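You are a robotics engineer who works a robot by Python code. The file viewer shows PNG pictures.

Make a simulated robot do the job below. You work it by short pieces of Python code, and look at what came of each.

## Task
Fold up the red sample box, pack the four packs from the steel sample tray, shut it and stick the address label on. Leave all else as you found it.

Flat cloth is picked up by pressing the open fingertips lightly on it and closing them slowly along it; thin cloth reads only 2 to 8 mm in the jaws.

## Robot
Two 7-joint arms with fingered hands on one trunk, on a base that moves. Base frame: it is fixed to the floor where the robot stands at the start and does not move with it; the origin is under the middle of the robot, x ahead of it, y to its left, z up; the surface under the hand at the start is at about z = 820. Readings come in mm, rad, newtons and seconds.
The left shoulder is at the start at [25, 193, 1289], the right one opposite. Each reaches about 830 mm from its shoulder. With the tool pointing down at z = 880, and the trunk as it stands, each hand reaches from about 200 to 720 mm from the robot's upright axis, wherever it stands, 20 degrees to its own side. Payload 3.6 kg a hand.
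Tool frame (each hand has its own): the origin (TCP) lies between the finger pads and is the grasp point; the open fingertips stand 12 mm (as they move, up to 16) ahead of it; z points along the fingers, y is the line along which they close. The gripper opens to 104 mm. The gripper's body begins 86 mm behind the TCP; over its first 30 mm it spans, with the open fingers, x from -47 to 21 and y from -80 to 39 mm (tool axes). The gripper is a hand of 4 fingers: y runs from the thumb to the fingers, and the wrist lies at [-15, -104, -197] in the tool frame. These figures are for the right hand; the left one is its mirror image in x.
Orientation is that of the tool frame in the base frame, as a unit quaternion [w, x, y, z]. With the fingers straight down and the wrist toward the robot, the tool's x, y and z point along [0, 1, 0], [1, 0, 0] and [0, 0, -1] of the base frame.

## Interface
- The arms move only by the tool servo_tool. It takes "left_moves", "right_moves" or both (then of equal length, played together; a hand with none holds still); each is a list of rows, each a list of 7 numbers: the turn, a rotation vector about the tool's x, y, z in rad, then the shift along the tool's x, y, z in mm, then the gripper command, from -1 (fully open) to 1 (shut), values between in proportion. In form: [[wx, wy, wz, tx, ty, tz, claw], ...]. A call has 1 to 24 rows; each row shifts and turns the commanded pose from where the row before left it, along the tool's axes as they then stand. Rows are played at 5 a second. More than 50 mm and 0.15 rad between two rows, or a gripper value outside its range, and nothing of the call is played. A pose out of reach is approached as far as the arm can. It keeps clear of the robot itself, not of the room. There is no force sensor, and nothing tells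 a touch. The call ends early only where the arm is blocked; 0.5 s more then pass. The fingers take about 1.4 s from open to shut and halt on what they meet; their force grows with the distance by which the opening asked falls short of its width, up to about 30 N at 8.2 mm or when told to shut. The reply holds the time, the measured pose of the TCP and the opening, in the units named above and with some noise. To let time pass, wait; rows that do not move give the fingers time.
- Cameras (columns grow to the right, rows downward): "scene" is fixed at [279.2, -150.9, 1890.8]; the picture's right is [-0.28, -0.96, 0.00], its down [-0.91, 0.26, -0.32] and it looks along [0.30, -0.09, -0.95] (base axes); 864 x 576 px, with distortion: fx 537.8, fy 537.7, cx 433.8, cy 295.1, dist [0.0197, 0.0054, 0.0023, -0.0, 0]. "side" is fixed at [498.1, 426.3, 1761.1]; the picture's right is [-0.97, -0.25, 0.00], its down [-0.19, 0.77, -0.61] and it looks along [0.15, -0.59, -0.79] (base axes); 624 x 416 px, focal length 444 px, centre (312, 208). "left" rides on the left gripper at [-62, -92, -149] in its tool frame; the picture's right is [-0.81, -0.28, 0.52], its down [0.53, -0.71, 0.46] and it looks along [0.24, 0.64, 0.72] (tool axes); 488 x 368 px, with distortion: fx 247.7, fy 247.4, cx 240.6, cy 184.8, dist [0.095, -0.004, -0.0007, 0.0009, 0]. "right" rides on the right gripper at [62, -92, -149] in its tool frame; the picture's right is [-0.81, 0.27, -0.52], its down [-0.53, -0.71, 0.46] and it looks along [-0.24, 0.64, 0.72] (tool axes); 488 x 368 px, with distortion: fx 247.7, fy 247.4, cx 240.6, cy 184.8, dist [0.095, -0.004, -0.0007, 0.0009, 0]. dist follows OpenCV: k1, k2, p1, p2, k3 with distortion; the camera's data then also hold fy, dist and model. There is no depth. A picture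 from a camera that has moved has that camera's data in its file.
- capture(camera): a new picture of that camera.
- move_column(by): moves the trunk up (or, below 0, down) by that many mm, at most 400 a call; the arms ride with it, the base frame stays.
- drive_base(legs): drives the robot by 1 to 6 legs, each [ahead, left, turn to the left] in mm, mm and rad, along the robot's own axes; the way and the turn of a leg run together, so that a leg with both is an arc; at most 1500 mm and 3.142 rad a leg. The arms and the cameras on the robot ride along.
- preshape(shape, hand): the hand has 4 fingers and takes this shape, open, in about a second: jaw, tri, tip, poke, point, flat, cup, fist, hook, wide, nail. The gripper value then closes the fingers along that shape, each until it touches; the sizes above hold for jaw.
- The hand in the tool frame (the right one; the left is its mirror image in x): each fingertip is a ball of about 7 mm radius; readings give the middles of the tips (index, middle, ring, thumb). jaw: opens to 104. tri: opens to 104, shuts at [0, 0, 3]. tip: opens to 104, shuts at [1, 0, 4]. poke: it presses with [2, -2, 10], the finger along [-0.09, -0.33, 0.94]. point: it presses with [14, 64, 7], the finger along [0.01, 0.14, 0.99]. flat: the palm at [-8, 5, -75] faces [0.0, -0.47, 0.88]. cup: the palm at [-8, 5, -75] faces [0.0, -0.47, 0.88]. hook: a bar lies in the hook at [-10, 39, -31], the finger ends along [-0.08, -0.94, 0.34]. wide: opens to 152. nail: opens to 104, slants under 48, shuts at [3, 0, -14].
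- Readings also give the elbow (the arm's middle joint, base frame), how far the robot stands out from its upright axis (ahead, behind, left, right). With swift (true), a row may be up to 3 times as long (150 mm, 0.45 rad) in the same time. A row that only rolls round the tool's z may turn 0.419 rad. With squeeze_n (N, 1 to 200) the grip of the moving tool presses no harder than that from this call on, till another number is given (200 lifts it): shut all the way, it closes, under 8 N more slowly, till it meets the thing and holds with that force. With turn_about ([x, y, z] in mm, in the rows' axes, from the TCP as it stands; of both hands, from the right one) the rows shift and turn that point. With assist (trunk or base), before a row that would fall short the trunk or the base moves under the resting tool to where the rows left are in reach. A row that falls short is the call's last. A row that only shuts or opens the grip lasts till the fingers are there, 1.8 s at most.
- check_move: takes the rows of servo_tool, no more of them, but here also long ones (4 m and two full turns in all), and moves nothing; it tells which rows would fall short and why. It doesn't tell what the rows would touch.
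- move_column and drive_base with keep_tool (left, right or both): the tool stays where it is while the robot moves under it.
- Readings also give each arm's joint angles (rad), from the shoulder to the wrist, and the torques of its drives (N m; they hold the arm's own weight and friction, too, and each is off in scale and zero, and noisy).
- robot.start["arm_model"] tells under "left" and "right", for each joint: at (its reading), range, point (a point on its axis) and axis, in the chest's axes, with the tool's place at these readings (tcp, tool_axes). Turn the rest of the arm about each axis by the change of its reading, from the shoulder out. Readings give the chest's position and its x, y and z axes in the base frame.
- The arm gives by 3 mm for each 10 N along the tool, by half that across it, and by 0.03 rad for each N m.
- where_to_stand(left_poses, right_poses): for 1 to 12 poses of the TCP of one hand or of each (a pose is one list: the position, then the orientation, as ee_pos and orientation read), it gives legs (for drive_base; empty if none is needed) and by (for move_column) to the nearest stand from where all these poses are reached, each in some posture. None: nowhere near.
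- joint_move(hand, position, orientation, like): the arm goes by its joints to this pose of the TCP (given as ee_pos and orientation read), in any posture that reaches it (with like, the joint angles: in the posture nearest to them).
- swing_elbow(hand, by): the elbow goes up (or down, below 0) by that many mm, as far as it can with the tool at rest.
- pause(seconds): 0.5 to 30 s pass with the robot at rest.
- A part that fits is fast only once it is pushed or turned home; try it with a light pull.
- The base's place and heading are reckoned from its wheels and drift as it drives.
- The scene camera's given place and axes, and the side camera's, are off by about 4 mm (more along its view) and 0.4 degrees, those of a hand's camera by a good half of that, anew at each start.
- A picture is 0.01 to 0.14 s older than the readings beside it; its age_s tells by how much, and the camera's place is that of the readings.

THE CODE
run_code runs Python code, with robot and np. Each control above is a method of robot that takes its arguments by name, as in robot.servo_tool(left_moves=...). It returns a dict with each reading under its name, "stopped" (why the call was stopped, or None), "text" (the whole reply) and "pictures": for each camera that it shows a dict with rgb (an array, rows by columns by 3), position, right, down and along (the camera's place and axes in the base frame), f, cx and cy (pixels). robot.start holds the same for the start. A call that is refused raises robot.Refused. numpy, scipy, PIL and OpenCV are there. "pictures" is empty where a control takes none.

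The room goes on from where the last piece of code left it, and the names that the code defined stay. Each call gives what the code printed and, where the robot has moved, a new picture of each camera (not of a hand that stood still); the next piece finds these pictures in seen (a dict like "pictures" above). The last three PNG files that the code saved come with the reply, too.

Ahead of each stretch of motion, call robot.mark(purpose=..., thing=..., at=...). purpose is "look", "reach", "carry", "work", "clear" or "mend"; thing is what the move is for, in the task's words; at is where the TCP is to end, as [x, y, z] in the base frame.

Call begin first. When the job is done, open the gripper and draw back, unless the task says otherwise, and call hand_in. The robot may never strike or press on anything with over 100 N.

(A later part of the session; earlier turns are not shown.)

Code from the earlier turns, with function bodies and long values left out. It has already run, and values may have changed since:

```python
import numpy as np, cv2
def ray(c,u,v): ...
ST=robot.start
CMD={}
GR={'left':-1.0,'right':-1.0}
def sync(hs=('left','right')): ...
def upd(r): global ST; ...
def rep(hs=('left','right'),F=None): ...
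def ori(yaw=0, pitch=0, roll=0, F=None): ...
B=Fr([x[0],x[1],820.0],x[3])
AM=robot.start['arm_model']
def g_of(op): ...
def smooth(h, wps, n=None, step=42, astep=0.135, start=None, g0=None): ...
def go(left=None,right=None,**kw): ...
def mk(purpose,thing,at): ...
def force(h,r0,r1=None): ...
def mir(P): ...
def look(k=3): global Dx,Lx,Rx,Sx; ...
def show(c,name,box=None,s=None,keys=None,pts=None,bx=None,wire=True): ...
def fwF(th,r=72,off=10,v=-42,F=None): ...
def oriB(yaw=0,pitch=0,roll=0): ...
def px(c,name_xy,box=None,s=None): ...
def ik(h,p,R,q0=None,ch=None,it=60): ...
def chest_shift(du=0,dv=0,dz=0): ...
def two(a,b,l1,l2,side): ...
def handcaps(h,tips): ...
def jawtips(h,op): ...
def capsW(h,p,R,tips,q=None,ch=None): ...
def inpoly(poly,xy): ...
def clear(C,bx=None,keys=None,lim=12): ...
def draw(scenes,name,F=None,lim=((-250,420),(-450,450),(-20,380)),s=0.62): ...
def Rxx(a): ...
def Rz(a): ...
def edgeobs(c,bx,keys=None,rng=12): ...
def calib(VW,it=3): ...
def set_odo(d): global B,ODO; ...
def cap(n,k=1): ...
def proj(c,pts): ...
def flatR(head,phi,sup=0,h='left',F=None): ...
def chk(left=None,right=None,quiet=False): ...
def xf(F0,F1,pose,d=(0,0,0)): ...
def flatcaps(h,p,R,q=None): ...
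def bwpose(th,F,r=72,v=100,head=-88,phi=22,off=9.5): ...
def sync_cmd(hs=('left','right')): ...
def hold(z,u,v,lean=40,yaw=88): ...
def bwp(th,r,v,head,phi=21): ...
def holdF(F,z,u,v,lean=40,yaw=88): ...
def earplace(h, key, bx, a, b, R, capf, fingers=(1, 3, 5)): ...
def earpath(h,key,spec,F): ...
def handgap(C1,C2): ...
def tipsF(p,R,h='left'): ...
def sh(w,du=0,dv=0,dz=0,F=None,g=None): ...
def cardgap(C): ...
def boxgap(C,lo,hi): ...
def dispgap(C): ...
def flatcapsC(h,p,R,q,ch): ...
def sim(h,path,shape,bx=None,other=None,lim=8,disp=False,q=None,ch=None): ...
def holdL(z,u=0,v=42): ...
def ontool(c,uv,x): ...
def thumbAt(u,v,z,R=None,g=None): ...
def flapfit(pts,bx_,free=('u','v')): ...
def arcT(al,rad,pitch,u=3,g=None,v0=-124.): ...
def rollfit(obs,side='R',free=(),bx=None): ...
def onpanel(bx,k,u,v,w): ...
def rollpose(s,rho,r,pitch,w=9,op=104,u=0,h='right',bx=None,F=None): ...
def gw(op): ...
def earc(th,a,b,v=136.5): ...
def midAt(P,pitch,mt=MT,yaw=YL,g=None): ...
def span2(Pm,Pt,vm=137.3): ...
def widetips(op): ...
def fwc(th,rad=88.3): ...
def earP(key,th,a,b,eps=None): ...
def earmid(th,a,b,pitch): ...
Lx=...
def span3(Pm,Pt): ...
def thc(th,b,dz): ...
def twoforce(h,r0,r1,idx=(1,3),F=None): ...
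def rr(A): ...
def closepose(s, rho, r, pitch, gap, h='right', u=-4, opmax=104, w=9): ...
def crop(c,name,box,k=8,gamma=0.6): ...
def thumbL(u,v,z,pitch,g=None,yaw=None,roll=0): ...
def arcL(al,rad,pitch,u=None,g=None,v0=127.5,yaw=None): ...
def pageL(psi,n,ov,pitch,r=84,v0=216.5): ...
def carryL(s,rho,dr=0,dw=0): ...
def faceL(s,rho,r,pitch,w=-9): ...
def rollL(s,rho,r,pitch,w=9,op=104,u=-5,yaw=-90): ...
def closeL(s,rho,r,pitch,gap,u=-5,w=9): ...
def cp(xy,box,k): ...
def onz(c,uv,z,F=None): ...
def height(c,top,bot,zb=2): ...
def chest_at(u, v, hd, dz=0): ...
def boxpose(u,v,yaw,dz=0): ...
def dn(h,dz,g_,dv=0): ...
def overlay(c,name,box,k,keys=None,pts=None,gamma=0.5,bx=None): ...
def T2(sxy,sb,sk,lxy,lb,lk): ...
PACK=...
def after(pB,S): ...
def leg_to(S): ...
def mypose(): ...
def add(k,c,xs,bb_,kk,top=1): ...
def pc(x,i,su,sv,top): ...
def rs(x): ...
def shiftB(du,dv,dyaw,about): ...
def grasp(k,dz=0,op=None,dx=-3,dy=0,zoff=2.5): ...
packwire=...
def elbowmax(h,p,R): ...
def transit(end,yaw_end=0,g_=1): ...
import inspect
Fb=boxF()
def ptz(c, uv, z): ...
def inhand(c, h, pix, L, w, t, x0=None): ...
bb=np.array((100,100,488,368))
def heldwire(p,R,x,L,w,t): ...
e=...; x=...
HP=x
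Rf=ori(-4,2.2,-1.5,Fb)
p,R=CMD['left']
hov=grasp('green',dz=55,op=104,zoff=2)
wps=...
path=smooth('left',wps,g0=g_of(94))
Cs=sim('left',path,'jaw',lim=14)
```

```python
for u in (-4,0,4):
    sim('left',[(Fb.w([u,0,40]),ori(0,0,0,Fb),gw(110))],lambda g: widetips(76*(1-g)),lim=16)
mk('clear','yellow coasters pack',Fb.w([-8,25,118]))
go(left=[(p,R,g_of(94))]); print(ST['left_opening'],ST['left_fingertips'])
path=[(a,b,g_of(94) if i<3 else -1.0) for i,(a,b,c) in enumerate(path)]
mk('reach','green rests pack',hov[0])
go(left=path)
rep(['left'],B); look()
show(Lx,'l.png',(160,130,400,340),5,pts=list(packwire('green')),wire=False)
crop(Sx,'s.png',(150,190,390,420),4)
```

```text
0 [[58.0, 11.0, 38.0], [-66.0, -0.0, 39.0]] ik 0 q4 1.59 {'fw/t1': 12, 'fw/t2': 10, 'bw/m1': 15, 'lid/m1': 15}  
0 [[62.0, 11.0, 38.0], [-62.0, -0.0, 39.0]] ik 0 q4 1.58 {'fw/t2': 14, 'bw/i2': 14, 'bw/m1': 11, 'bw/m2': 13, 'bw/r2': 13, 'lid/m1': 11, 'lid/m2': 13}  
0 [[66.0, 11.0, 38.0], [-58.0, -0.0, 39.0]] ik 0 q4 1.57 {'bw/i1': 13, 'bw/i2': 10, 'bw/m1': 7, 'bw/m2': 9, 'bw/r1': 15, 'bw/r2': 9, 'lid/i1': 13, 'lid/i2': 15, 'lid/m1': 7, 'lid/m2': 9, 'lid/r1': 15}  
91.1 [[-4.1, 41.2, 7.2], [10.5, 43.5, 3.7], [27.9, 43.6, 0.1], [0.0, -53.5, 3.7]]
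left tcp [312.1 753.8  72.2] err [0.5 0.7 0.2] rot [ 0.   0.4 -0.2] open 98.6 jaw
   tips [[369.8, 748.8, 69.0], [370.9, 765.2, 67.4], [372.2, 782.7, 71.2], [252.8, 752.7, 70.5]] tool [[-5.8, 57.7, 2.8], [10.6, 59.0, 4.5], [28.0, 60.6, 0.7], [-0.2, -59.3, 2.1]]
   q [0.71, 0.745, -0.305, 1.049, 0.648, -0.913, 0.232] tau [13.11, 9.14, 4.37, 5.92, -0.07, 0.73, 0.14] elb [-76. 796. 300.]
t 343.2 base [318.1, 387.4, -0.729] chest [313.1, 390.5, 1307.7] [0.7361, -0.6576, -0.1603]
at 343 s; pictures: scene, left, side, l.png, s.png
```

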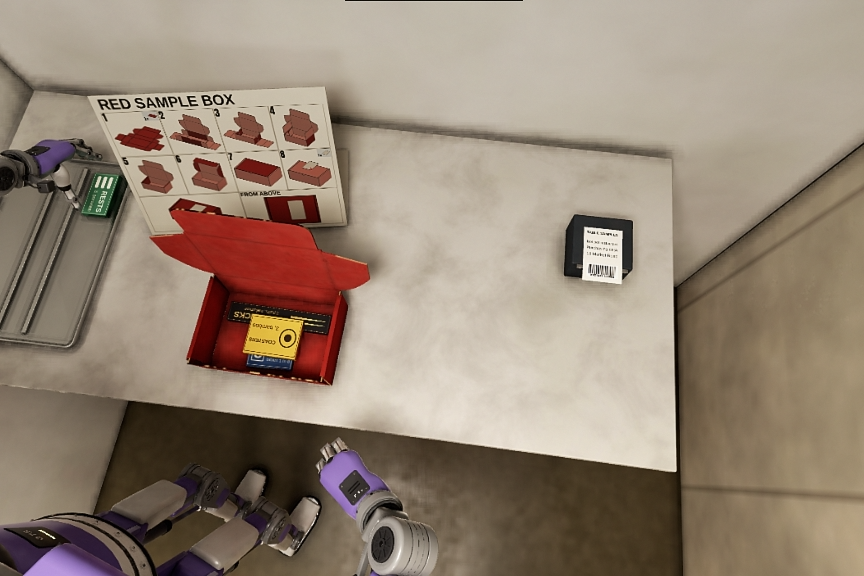

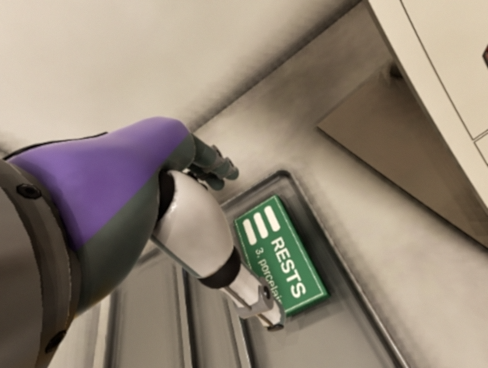

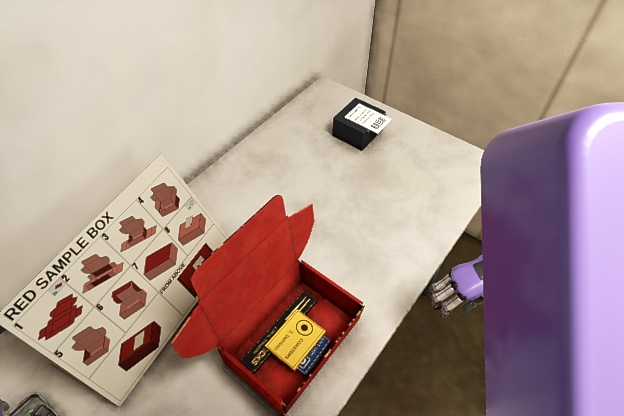

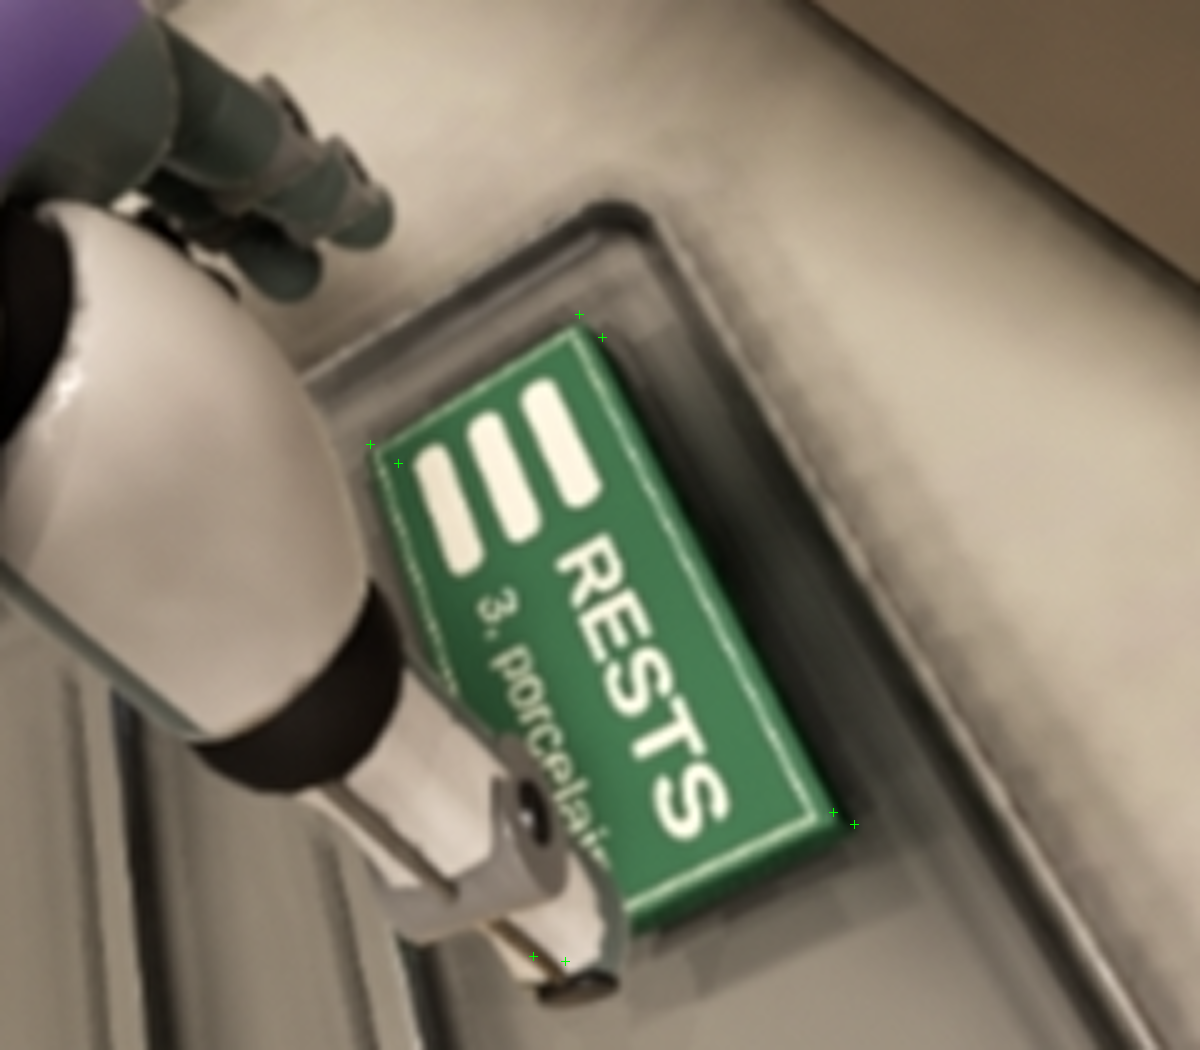

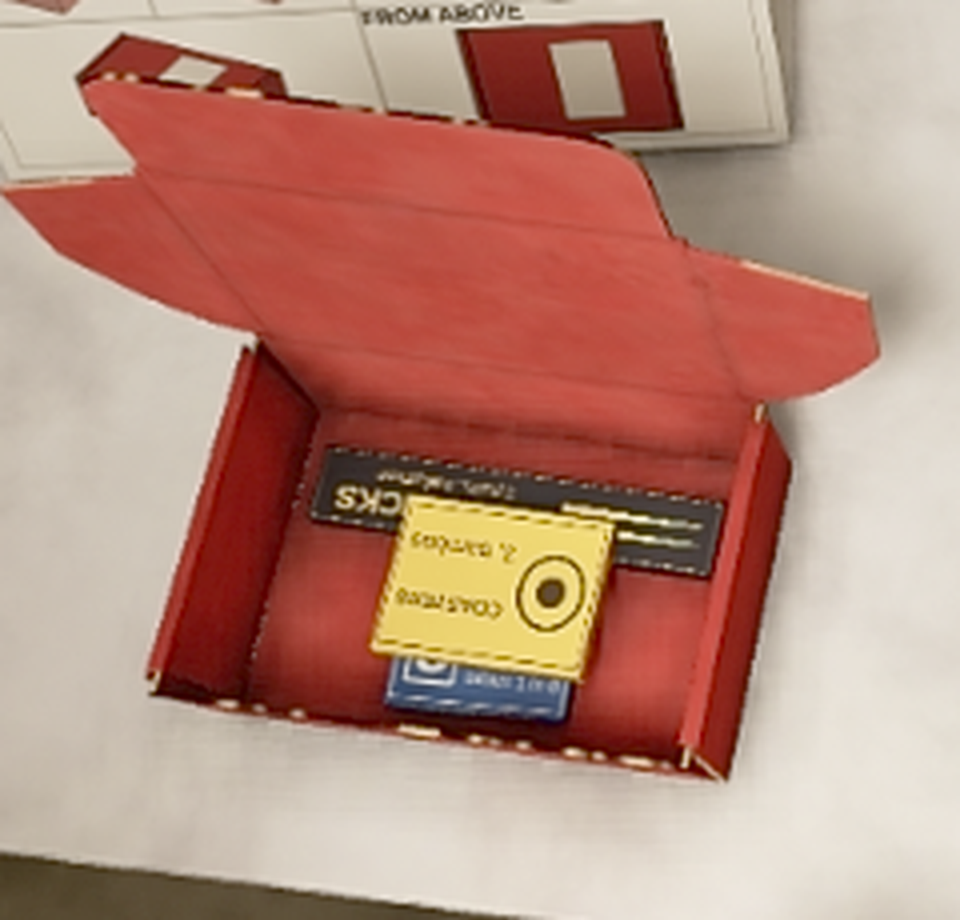

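```python
b1=np.array((160,130,400,340)); b2=np.array((0,130,160,370))
for a,b in [((577,322),(478,178)),((372,455),(382,170)),((827,820),(425,340))]:
    o=[]; 
    A=np.zeros((3,3)); y=np.zeros(3)
    for c,uv in ((Lx,cp(a,b1,5)),(Sx,cp(b,b2,4))):
        r=ray(c,*uv); r=r/np.linalg.norm(r); M=np.eye(3)-np.outer(r,r); A+=M; y+=M@c['position']
    print(B.l(np.linalg.solve(A,y)).round(1),[onz(Lx,cp(a,b1,5),z).round(1).tolist() for z in (15,18,21,24)])
print('bottom near right',[onz(Lx,cp((855,835),b1,5),z).round(1).tolist() for z in (3,5)])
print('rim',[onz(Lx,cp(xy,b1,5),z).round(1).tolist() for xy in ((450,330),(450,298)) for z in (4,11)])
crop(Sx,'s.png',(60,160,140,230),12)
```

```text
[363.  732.1  13.6] [[362.4, 731.9, 15.0], [360.3, 731.3, 18.0], [358.2, 730.7, 21.0], [356.1, 730.1, 24.0]]
[360.6 785.2  14.4] [[360.3, 785.0, 15.0], [358.2, 783.6, 18.0], [356.2, 782.3, 21.0], [354.1, 780.9, 24.0]]
[262.5 730.8  11.7] [[261.5, 730.3, 15.0], [260.9, 729.7, 18.0], [260.2, 729.1, 21.0], [259.6, 728.5, 24.0]]
bottom near right [[260.7, 729.7, 3.0], [260.3, 729.4, 5.0]]
rim [[386.6, 761.9, 4.0], [381.2, 759.6, 11.0], [394.7, 759.1, 4.0], [389.0, 756.9, 11.0]]
at 343 s; pictures: s.png
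```

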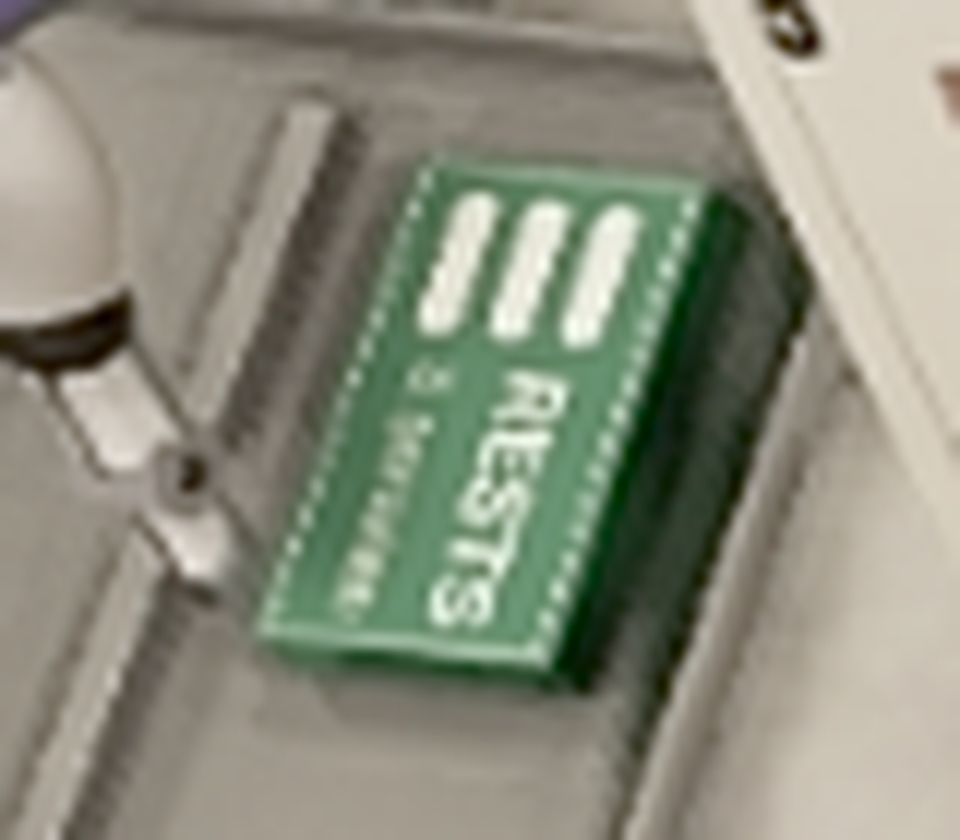

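```python
upd(robot.preshape(shape='wide',hand='left')); GR['left']=-1.0
R=ori(1.2,1.0,0); p=B.w([310.0,754.0,14.8])
mk('reach','green rests pack',p)
r0=dict(ST)
p0=CMD['left'][0]
path=[(p0+(p-p0)*s,R,g) for s,g in ((0.1,gw(125)),(0.28,gw(114)),(0.5,gw(114)),(0.72,gw(114)),(0.9,gw(114)),(1,gw(114)))]
go(left=path)
rep(['left'],B); print(force('left',r0))
look(); crop(Lx,'l.png',(100,100,488,368),3)
```

```text
left tcp [308.9 754.5  13.6] err [-1.1  0.5 -1.2] rot [-0.3 -0.1  0. ] open 116.1 wide
   tips [[368.6, 750.3, 14.5], [372.0, 766.9, 13.7], [373.3, 782.7, 17.2], [247.5, 753.0, 14.0]] tool [[-5.5, 59.6, 0.2], [11.1, 63.3, 1.0], [26.8, 65.0, -2.5], [-0.2, -61.4, -1.5]]
   q [0.702, 0.668, -0.314, 0.871, 0.635, -0.728, 0.178] tau [12.76, 8.54, 3.96, 5.93, -0.03, 0.56, 0.16] elb [-77. 775. 287.]
t 345.8 base [318.1, 387.4, -0.729] chest [313.2, 390.5, 1307.7] [0.7361, -0.6576, -0.1604]
[-0.6  0.5  1.7]
at 346 s; pictures: scene, left, side, l.png
```

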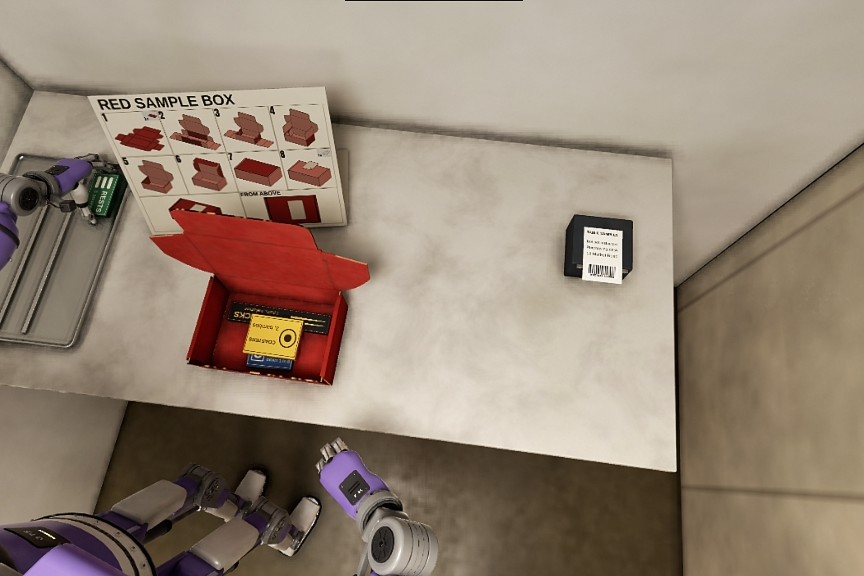

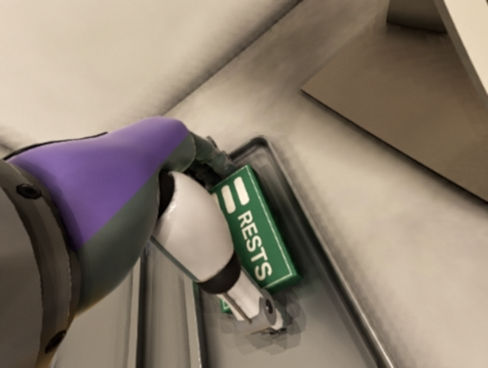

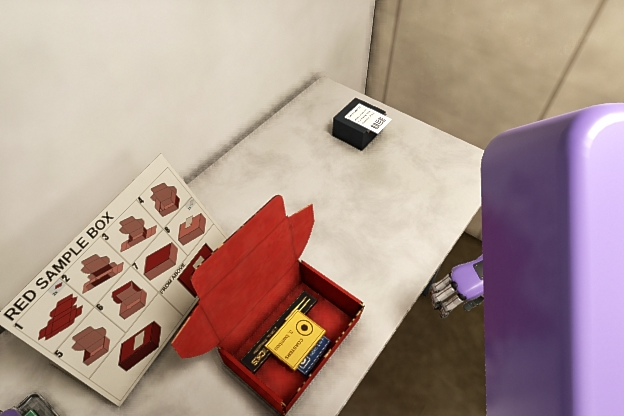

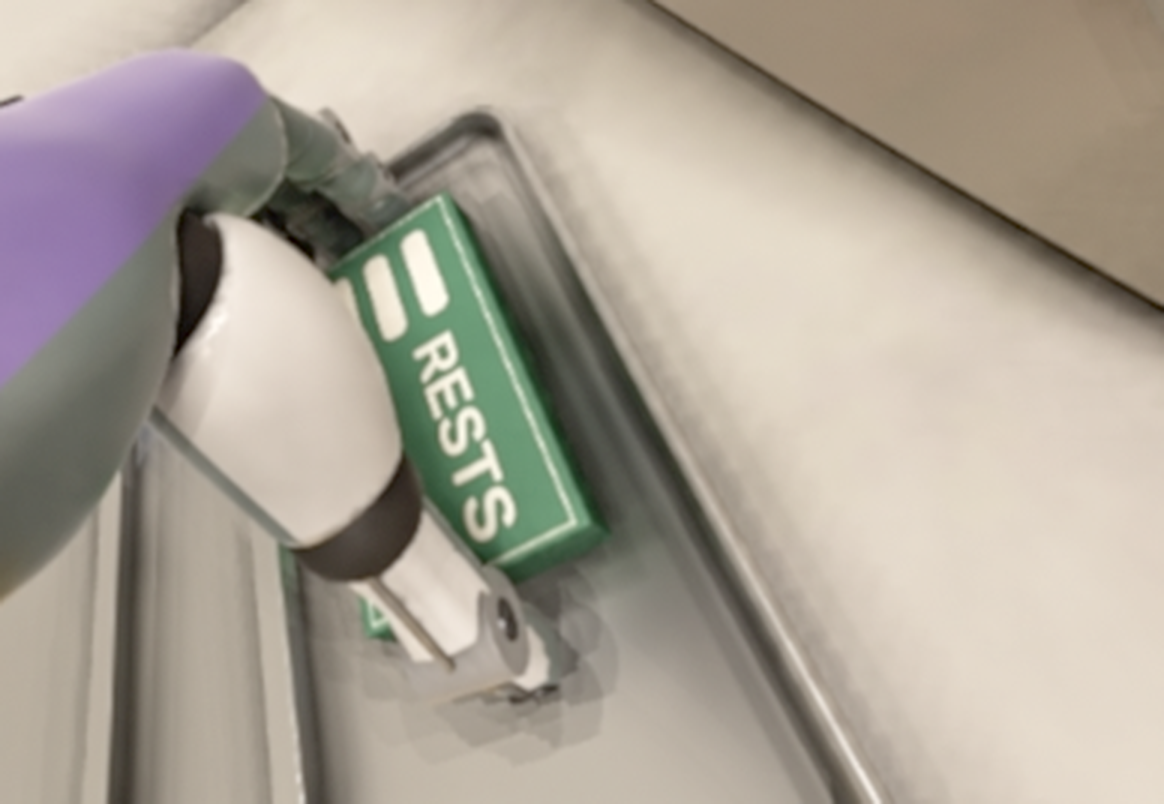

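```python
p,R=CMD['left']
go(left=[(p,R,1.0)],squeeze_n=18)
rep(['left'],B); print(force('left',r0))
t=np.array(ST['left_fingertips']); span=t[:2,1].mean()-t[3,1]; print(span)
if span>105:
    mk('carry','green rests pack into the box',Fb.w([0,0,40]))
    go(left=smooth('left',[(p+B.R@[0,0,18],R,None),(p+B.R@[-22,0,56],ori(0,1,0),None)],step=22))
    rep(['left'],B)
look(); crop(Lx,'l.png',(100,100,488,368),3)
```

```text
left tcp [309.2 754.4  13.9] err [-0.8  0.4 -0.9] rot [-0.1 -0.2  0. ] open 100.9 wide
   tips [[364.1, 749.3, 11.1], [361.8, 767.2, 10.8], [362.4, 782.7, 15.2], [248.9, 752.3, 11.8]] tool [[-6.3, 54.7, 3.9], [11.7, 52.8, 4.2], [27.2, 53.8, -0.2], [-0.8, -60.3, 0.9]]
   q [0.7, 0.667, -0.314, 0.871, 0.634, -0.724, 0.18] tau [11.51, 7.97, 3.34, 5.2, 0.01, 0.43, 0.09] elb [-77. 775. 287.]
t 347.1 base [318.1, 387.4, -0.729] chest [312.9, 390.5, 1307.7] [0.7362, -0.6575, -0.1601]
[-1.6  0.6  4.7]
114.05
left tcp [288.3 755.   70.8] err [0.3 1.  0. ] rot [-0.  -0.1 -0.1] open 92.2 wide
   tips [[340.7, 749.0, 67.4], [340.2, 766.0, 67.8], [340.2, 782.8, 71.1], [228.8, 753.5, 67.5]] tool [[-5.9, 52.3, 4.4], [11.1, 51.8, 4.0], [27.9, 51.9, 0.7], [-1.6, -59.5, 2.2]]
   q [0.569, 0.794, -0.255, 1.22, 0.641, -0.911, 0.304] tau [12.68, 10.13, 5.2, 5.26, 0.14, 0.65, 0.01] elb [-104.  818.  291.]
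t 348.4 base [318.1, 387.4, -0.729] chest [313.3, 390.3, 1307.7] [0.7361, -0.6576, -0.1606]
at 348 s; pictures: scene, left, side, l.png
```

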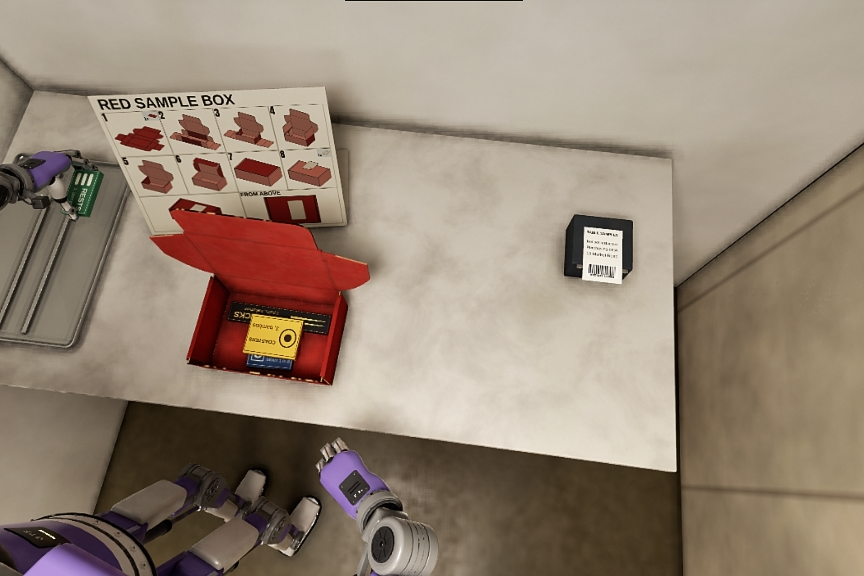

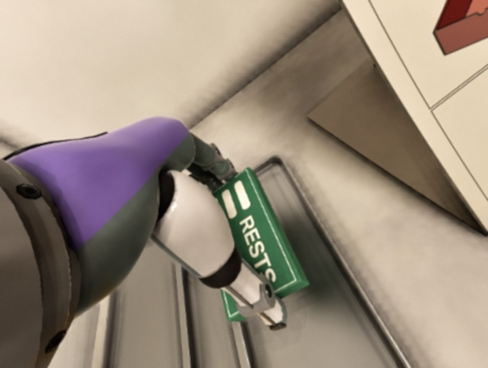

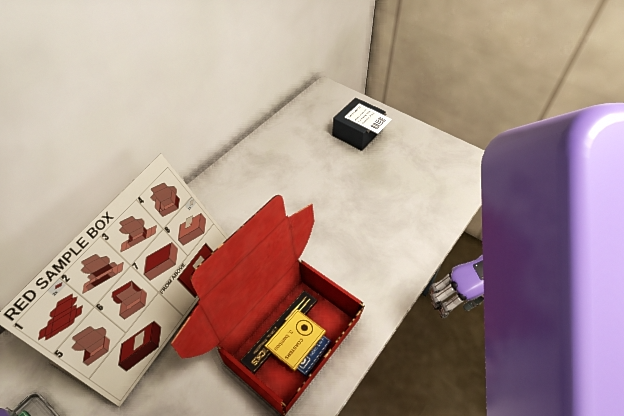

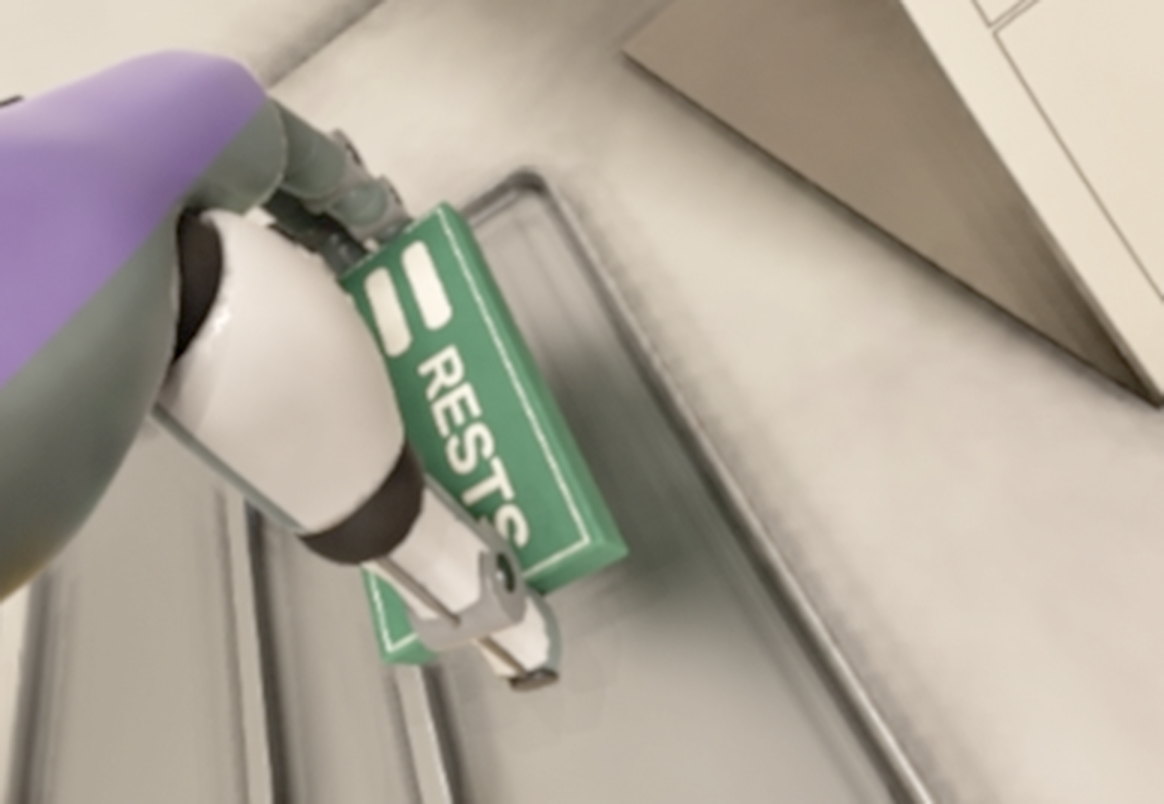

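```python
x,e=inhand(Lx,'left',[((-1,1,1),cp((444,203),bb,3)),((-1,-1,1),cp((598,543),bb,3)),((1,-1,1),cp((383,662),bb,3)),((-1,-1,-1),cp((629,553),bb,3))],53.4,100.5,12,np.array([3,-3,4.5,0,0,0.]))
print(x[:3].round(1),np.degrees(x[3:]).round(1),e)
HP=x
Rf=ori(0,1,0,Fb)
wps=[(B.w([150,730,110]),ori(-8,0),None),(B.w([42,560,124]),ori(-12,0),None),(B.w([28,420,124]),ori(-7,1),None),(Fb.w([-5,22,116]),Rf,None),(Fb.w([-0.5,0,82]),Rf,None),(Fb.w([0,0,40]),Rf,None)]
path=smooth('left',wps,step=38)
for p_,R_,g_ in path[-5:]:
    w_=Fb.l(heldwire(p_,R_,HP,53.4,100.5,12)); print(w_.min(0).round(0),w_.max(0).round(0))
Cs=sim('left',[(a,b,gw(100)) for a,b,c in path],lambda g: widetips(76*(1-g)),lim=20)
print(min(cardgap(C)[0] for C in Cs))
if e<3 and chk(left=path):
    r0=dict(ST)
    go(left=path)
    rep(['left'],Fb); look()
    crop(Lx,'l.png',(0,0,488,368),2)
    crop(Sx,'s.png',(150,190,390,420),4)
```

```text
[ 1.  -3.6  2.6] [ 1.9 -2.9 -1.2] 1.4198402160180876
[-66.  34. 111.] [ 36.  92. 127.]
[-60.   1. 106.] [ 41.  56. 123.]
[-56. -24.  83.] [46. 32. 99.]
[-55. -27.  47.] [47. 29. 63.]
[-54. -27.  29.] [47. 29. 46.]
0 [[273.0, 463.0, 76.0], [158.0, 453.0, 76.0]] ik 0 q4 1.37 {}  
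1 [[235.0, 458.0, 87.0], [121.0, 452.0, 88.0]] ik 0 q4 1.57 {}  
2 [[202.0, 448.0, 97.0], [87.0, 446.0, 98.0]] ik 0 q4 1.74 {}  
3 [[170.0, 434.0, 105.0], [56.0, 437.0, 106.0]] ik 0 q4 1.88 {}  
4 [[141.0, 417.0, 109.0], [27.0, 422.0, 111.0]] ik 0 q4 2.01 {}  
5 [[116.0, 391.0, 113.0], [2.0, 398.0, 114.0]] ik 0 q4 2.13 {}  
6 [[95.0, 358.0, 116.0], [-19.0, 366.0, 118.0]] ik 0 q4 2.23 {}  
7 [[77.0, 321.0, 118.0], [-37.0, 330.0, 120.0]] ik 0 q4 2.3 {}  
8 [[63.0, 283.0, 120.0], [-51.0, 294.0, 122.0]] ik 0 q4 2.35 {}  
9 [[52.0, 249.0, 120.0], [-62.0, 260.0, 122.0]] ik 0 q4 2.37 {}  
10 [[45.0, 215.0, 120.0], [-69.0, 224.0, 122.0]] ik 0 q4 2.36 {}  
11 [[41.0, 179.0, 121.0], [-73.0, 185.0, 121.0]] ik 0 q4 2.31 {}  
12 [[40.0, 142.0, 121.0], [-74.0, 146.0, 121.0]] ik 0 q4 2.24 {}  
13 [[42.0, 107.0, 121.0], [-73.0, 107.0, 121.0]] ik 0 q4 2.15 {}  
14 [[46.0, 70.0, 119.0], [-68.0, 65.0, 119.0]] ik 0 q4 2.02 {}  
15 [[51.0, 38.0, 114.0], [-63.0, 28.0, 114.0]] ik 0 q4 1.88 {}  
16 [[56.0, 13.0, 91.0], [-58.0, 3.0, 90.0]] ik 0 q4 1.73 {}  
17 [[57.0, 11.0, 55.0], [-57.0, -0.0, 54.0]] ik 0 q4 1.63 {'fw/t2': 20, 'bw/i2': 20, 'bw/m1': 19, 'bw/m2': 18, 'bw/r2': 20, 'lid/m1': 16, 'lid/m2': 18}  
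18 [[57.0, 11.0, 37.0], [-57.0, -0.0, 37.0]] ik 0 q4 1.59 {'fw/t1': 19, 'fw/t2': 19, 'bw/i1': 20, 'bw/i2': 18, 'bw/m1': 14, 'bw/m2': 16, 'bw/r2': 18, 'lid/m1': 14, 'lid/m2': 16}  
98
every row is in reach
left tcp [ 0.9  0.5 38.8] err [ 0.9  0.5 -1.2] rot [ 0.1  0.4 -0. ] open 92.1 wide
   tips [[53.2, -5.4, 35.0], [52.7, 11.6, 35.4], [52.8, 28.4, 38.7], [-58.2, 0.3, 35.8]] tool [[-5.9, 52.3, 4.4], [11.1, 51.8, 4.0], [27.9, 51.9, 0.7], [-0.2, -59.1, 2.3]]
   q [0.501, -0.003, -0.85, 1.58, -0.347, -1.531, 1.127] tau [10.39, -4.26, 2.2, 7.25, -0.46, 0.36, 0.12] elb [-218.  278.  196.]
t 352.6 base [318.1, 387.4, -0.729] chest [313.5, 390.1, 1307.3] [0.7359, -0.6574, -0.1624]
at 353 s; pictures: scene, left, side, l.png, s.png
```

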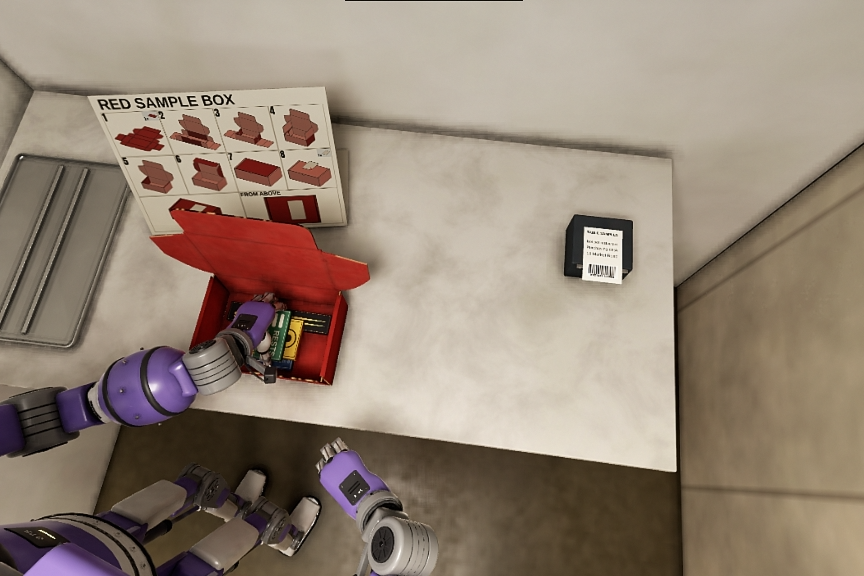

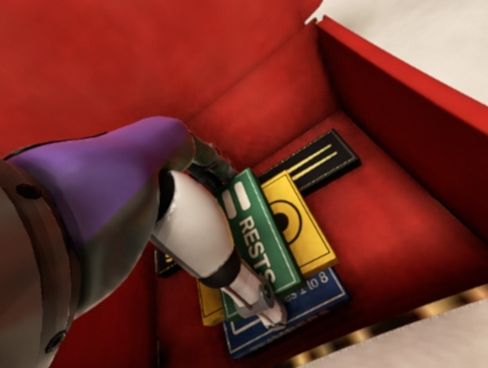

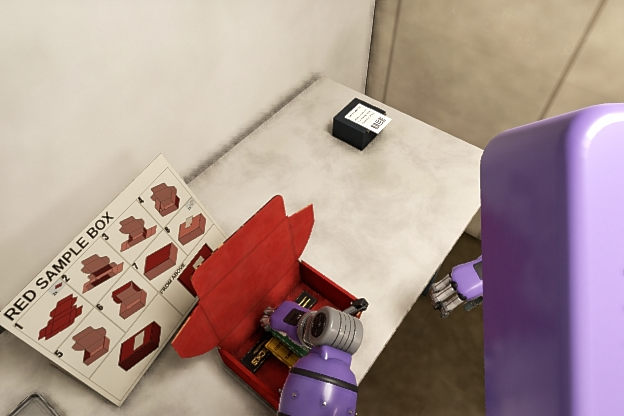

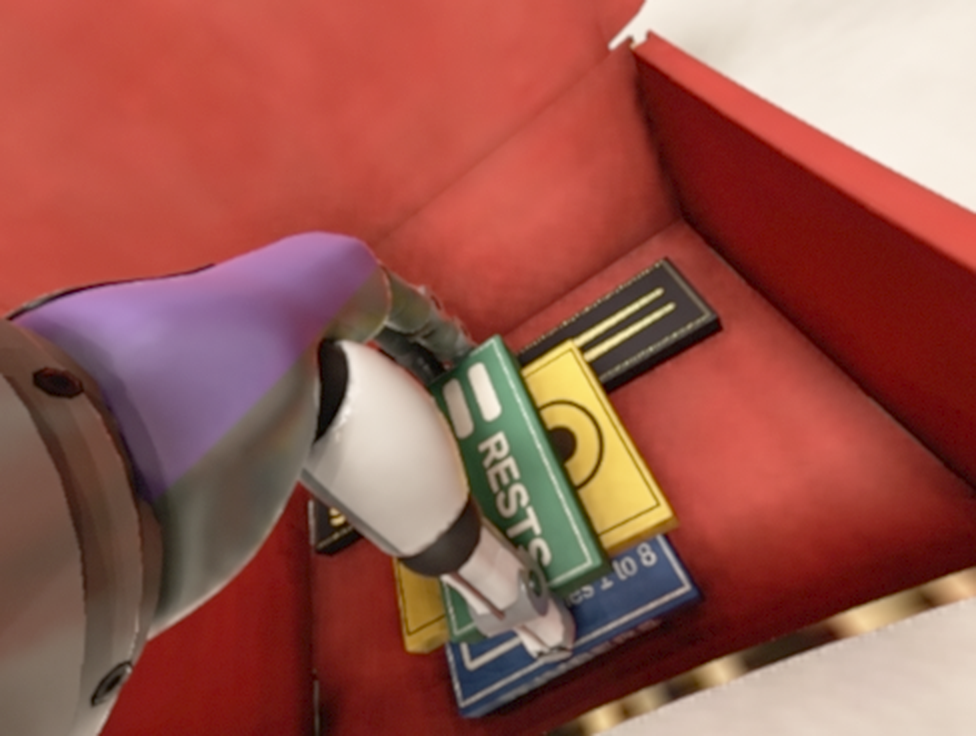

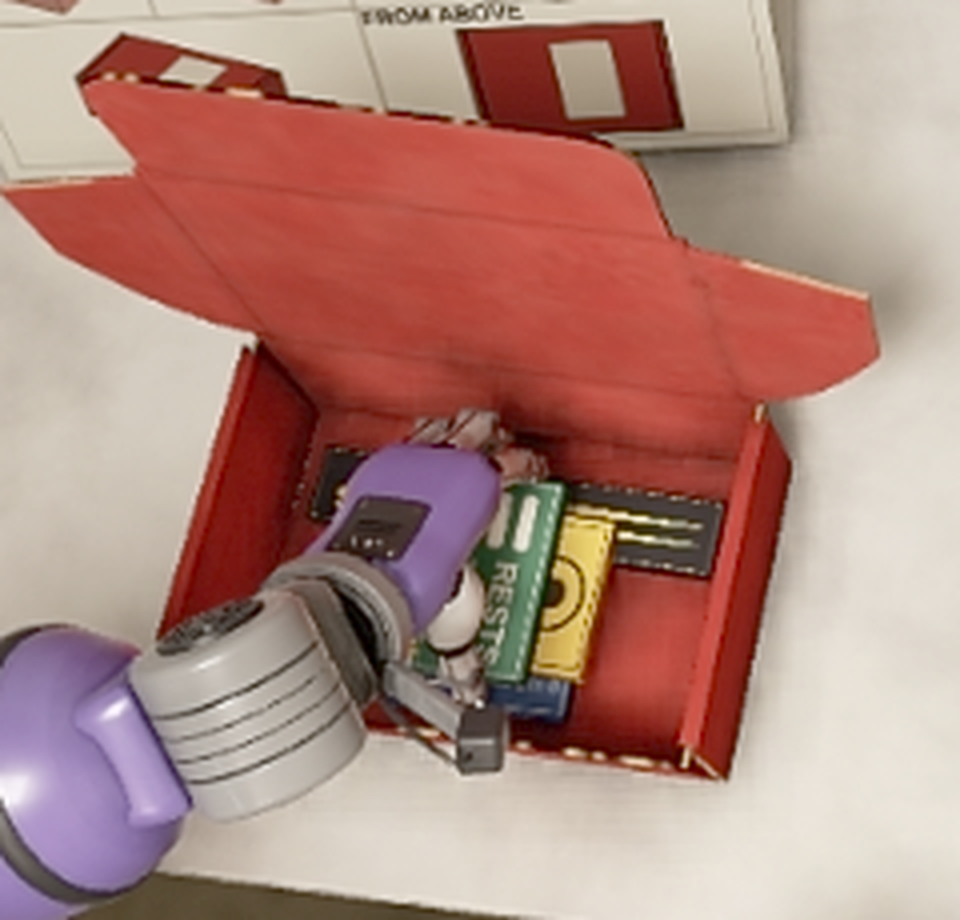

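```python
print(AM['left']['range'],AM['right']['range'])
def P_(u,v,z,yaw,pit,rol): return (Fb.w([u,v,z]),ori(yaw,pit,rol,Fb))
KL=[('up',P_(-30,20,200,0,10,0)),('tuck0',P_(111,20,306,0,22,0)),('tuck1',P_(48,20,245,0,70,0)),('mid',P_(-10,150,260,8,30,-25)),('fl0',P_(58,190,170,15,0,-45)),('fl1',P_(-10,102,170,15,0,-45)),('hold',P_(-35,126,96,-3,0,-5)),('d0',P_(-10,102,205,8,0,-45)),('d1',P_(-100,110,120,8,0,-45)),('cg',P_(-44,30,140,0,30,0))]
KR=[('hold',P_(-10,-126,96,3,0,5)),('fl0',P_(58,-190,170,-15,0,45)),('fl1',P_(-10,-102,170,-15,0,45)),('d0',P_(-10,-102,205,-8,0,45)),('d1',P_(-100,-110,120,-8,0,45)),('cg',P_(-44,-30,140,0,30,0)),('lab',(B.w([228,-325,71]),ori(-15,50,0))),('labd',P_(-45,0,100,0,45,0))]
for S in [(-400,305,0),(-420,305,0),(-400,230,6),(-390,200,12)]:
    ch=chest_at(*S); print(S)
    for h,K in (('left',KL),('right',KR)):
        q=np.array([0.5,0.2,-0.7,1.7,-0.3,-1.4,1.0])*(1 if h=='left' else 1) if h=='left' else np.array(ST['right_joint angles'])
        lo,hi=np.array(AM[h]['range']).T; o=[]
        for n,(p_,R_) in K:
            q,e=ik(h,p_,R_,q,ch=ch); m=np.minimum(q-lo,hi-q)
            o.append(f"{n}:e{e:.0f} q4 {q[3]:.2f} m{m.min():.2f}(j{m.argmin()+1})")
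        print('  ',h,' | '.join(o))
```

```text
[[-1.15192, 2.96706], [-0.40143, 2.56563], [-2.56563, 2.56563], [0.03491, 2.51327], [-2.86234, 2.86234], [-2.00713, 2.00713], [-3.00197, 3.00197]] [[-1.15192, 2.96706], [-0.40143, 2.56563], [-2.56563, 2.56563], [0.03491, 2.51327], [-2.86234, 2.86234], [-2.00713, 2.00713], [-3.00197, 3.00197]]
(-400, 305, 0)
   left up:e0 q4 2.21 m0.25(j6) | tuck0:e0 q4 1.88 m0.44(j6) | tuck1:e0 q4 1.87 m0.64(j4) | mid:e0 q4 2.46 m0.05(j4) | fl0:e0 q4 1.82 m0.69(j4) | fl1:e0 q4 2.15 m0.37(j4) | hold:e0 q4 2.09 m0.42(j4) | d0:e0 q4 2.15 m0.36(j4) | d1:e0 q4 2.23 m0.29(j4) | cg:e0 q4 2.17 m0.34(j4)
   right hold:e0 q4 2.01 m0.50(j4) | fl0:e0 q4 1.86 m0.57(j2) | fl1:e0 q4 2.16 m0.35(j4) | d0:e0 q4 2.18 m0.34(j4) | d1:e0 q4 2.24 m0.27(j4) | cg:e0 q4 2.16 m0.03(j2) | lab:e62 q4 0.19 m0.16(j4) | labd:e0 q4 1.87 m0.03(j2)
(-420, 305, 0)
   left up:e0 q4 2.14 m0.29(j6) | tuck0:e0 q4 1.79 m0.49(j6) | tuck1:e0 q4 1.82 m0.70(j4) | mid:e0 q4 2.39 m0.12(j4) | fl0:e0 q4 1.75 m0.77(j4) | fl1:e0 q4 2.08 m0.44(j4) | hold:e0 q4 2.02 m0.49(j4) | d0:e0 q4 2.08 m0.43(j4) | d1:e0 q4 2.17 m0.34(j4) | cg:e0 q4 2.12 m0.39(j4)
   right hold:e0 q4 1.94 m0.57(j4) | fl0:e0 q4 1.78 m0.63(j2) | fl1:e0 q4 2.10 m0.42(j4) | d0:e0 q4 2.10 m0.41(j4) | d1:e0 q4 2.19 m0.32(j4) | cg:e0 q4 2.11 m0.11(j2) | lab:e73 q4 0.19 m0.16(j4) | labd:e0 q4 1.83 m0.50(j2)
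(-400, 230, 6)
   left up:e0 q4 2.25 m0.27(j4) | tuck0:e0 q4 1.89 m0.53(j6) | tuck1:e0 q4 1.91 m0.60(j4) | mid:e0 q4 2.36 m0.15(j4) | fl0:e0 q4 1.62 m0.90(j4) | fl1:e0 q4 2.02 m0.49(j4) | hold:e0 q4 2.01 m0.50(j4) | d0:e0 q4 2.01 m0.50(j4) | d1:e0 q4 2.09 m0.42(j4) | cg:e0 q4 2.22 m0.29(j4)
   right hold:e0 q4 2.03 m0.39(j2) | fl0:e0 q4 1.99 m0.37(j2) | fl1:e0 q4 2.22 m0.17(j2) | d0:e0 q4 2.25 m0.24(j2) | d1:e0 q4 2.30 m0.21(j4) | cg:e0 q4 2.04 m0.03(j2) | lab:e13 q4 0.19 m0.16(j4) | labd:e0 q4 1.73 m0.03(j2)
(-390, 200, 12)
   left up:e0 q4 2.24 m0.28(j4) | tuck0:e0 q4 1.87 m0.58(j6) | tuck1:e0 q4 1.90 m0.61(j4) | mid:e0 q4 2.29 m0.22(j4) | fl0:e0 q4 1.50 m1.01(j4) | fl1:e0 q4 1.94 m0.57(j4) | hold:e0 q4 1.95 m0.56(j4) | d0:e0 q4 1.92 m0.59(j4) | d1:e0 q4 2.01 m0.50(j4) | cg:e0 q4 2.21 m0.30(j4)
   right hold:e0 q4 2.09 m0.40(j2) | fl0:e0 q4 2.11 m0.38(j2) | fl1:e0 q4 2.29 m0.17(j2) | d0:e0 q4 2.33 m0.18(j4) | d1:e0 q4 2.36 m0.16(j4) | cg:e0 q4 2.03 m0.08(j2) | lab:e0 q4 0.66 m0.63(j4) | labd:e0 q4 1.70 m0.19(j2)
at 353 s; pictures: none, as the robot has not moved
```

```python
p,R=CMD['left']
up=P_(-20,15,205,-8,8,0)
mk('clear','green rests pack',up[0])
go(left=[(p,R,gw(113))]); print(ST['left_opening'],ST['left_fingertips'])
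path=smooth('left',[(Fb.w([0,0,95]),R,gw(113)),(up[0],up[1],gw(60))])
go(left=path)
look(); crop(Sx,'s0.png',(150,190,390,420),4); crop(Lx,'l.png',(0,0,488,368),2)
S=(-410,300,0); leg=leg_to(S); print(leg)
atB=after(B.l(CMD['left'][0]),S); print(atB)
mk('reach','lid of the red box',B.w(atB))
r=upd(robot.drive_base(legs=[leg])); print(r['stopped'],mypose())
sync(['left','right']); sync_cmd()
rep(['left','right'],Fb); look()
```

```text
109.8 [[-5.3, 60.5, 2.1], [12.7, 63.0, 1.7], [27.5, 63.8, -2.0], [0.0, -64.0, -1.0]]
[-27.96595412496223, -175.6852451231325, 0.31755825872716353]
[ -4.415 277.99  205.   ]
None (np.float64(-411.5), np.float64(302.1), np.float64(0.7))
left cmd shift [-0.2 -1.2  1.2] 0.08
right cmd shift [0.2 0.4 0.5] 0.06
left tcp [-46.4 -22.2 204.8] err [ 0.1  1.2 -1.2] rot [0.  0.1 0. ] open 59.3 wide
   tips [[-8.5, -20.9, 206.2], [-11.5, -5.3, 205.4], [-15.1, 11.2, 210.2], [-82.8, -29.3, 196.5]] tool [[-5.9, 37.3, 3.8], [10.0, 37.2, 4.6], [26.9, 37.5, -0.3], [0.0, -37.9, 3.1]]
   q [0.623, 0.026, -0.871, 2.082, -0.325, -1.925, 0.88] tau [9.98, -4.06, 2.1, 5.37, -0.52, 0.48, 0.12] elb [-286.  171.  212.]
right tcp [-185.5 -300.9  132.8] err [-0.2 -0.4 -0.5] rot [0.  0.1 0. ] open 39.5 jaw
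   tips [[-181.8, -272.9, 134.1], [-166.4, -278.2, 134.0], [-151.8, -284.0, 136.9], [-193.8, -327.2, 124.9]] tool [[5.3, 27.6, 3.5], [-11.0, 27.4, 3.6], [-26.7, 27.0, 0.5], [-0.3, -28.5, 3.0]]
   q [-0.445, 0.979, 0.398, 2.04, 1.77, -1.175, -1.216] tau [3.12, 9.0, 5.72, 3.68, 0.75, 0.3, 0.07] elb [-499. -471.  335.]
t 358.5 base [199.7, 257.8, -0.399] chest [197.4, 257.1, 1307.0] [0.9083, -0.3847, -0.1642]
at 358 s; pictures: scene, right, left, side, s0.png, l.png
```

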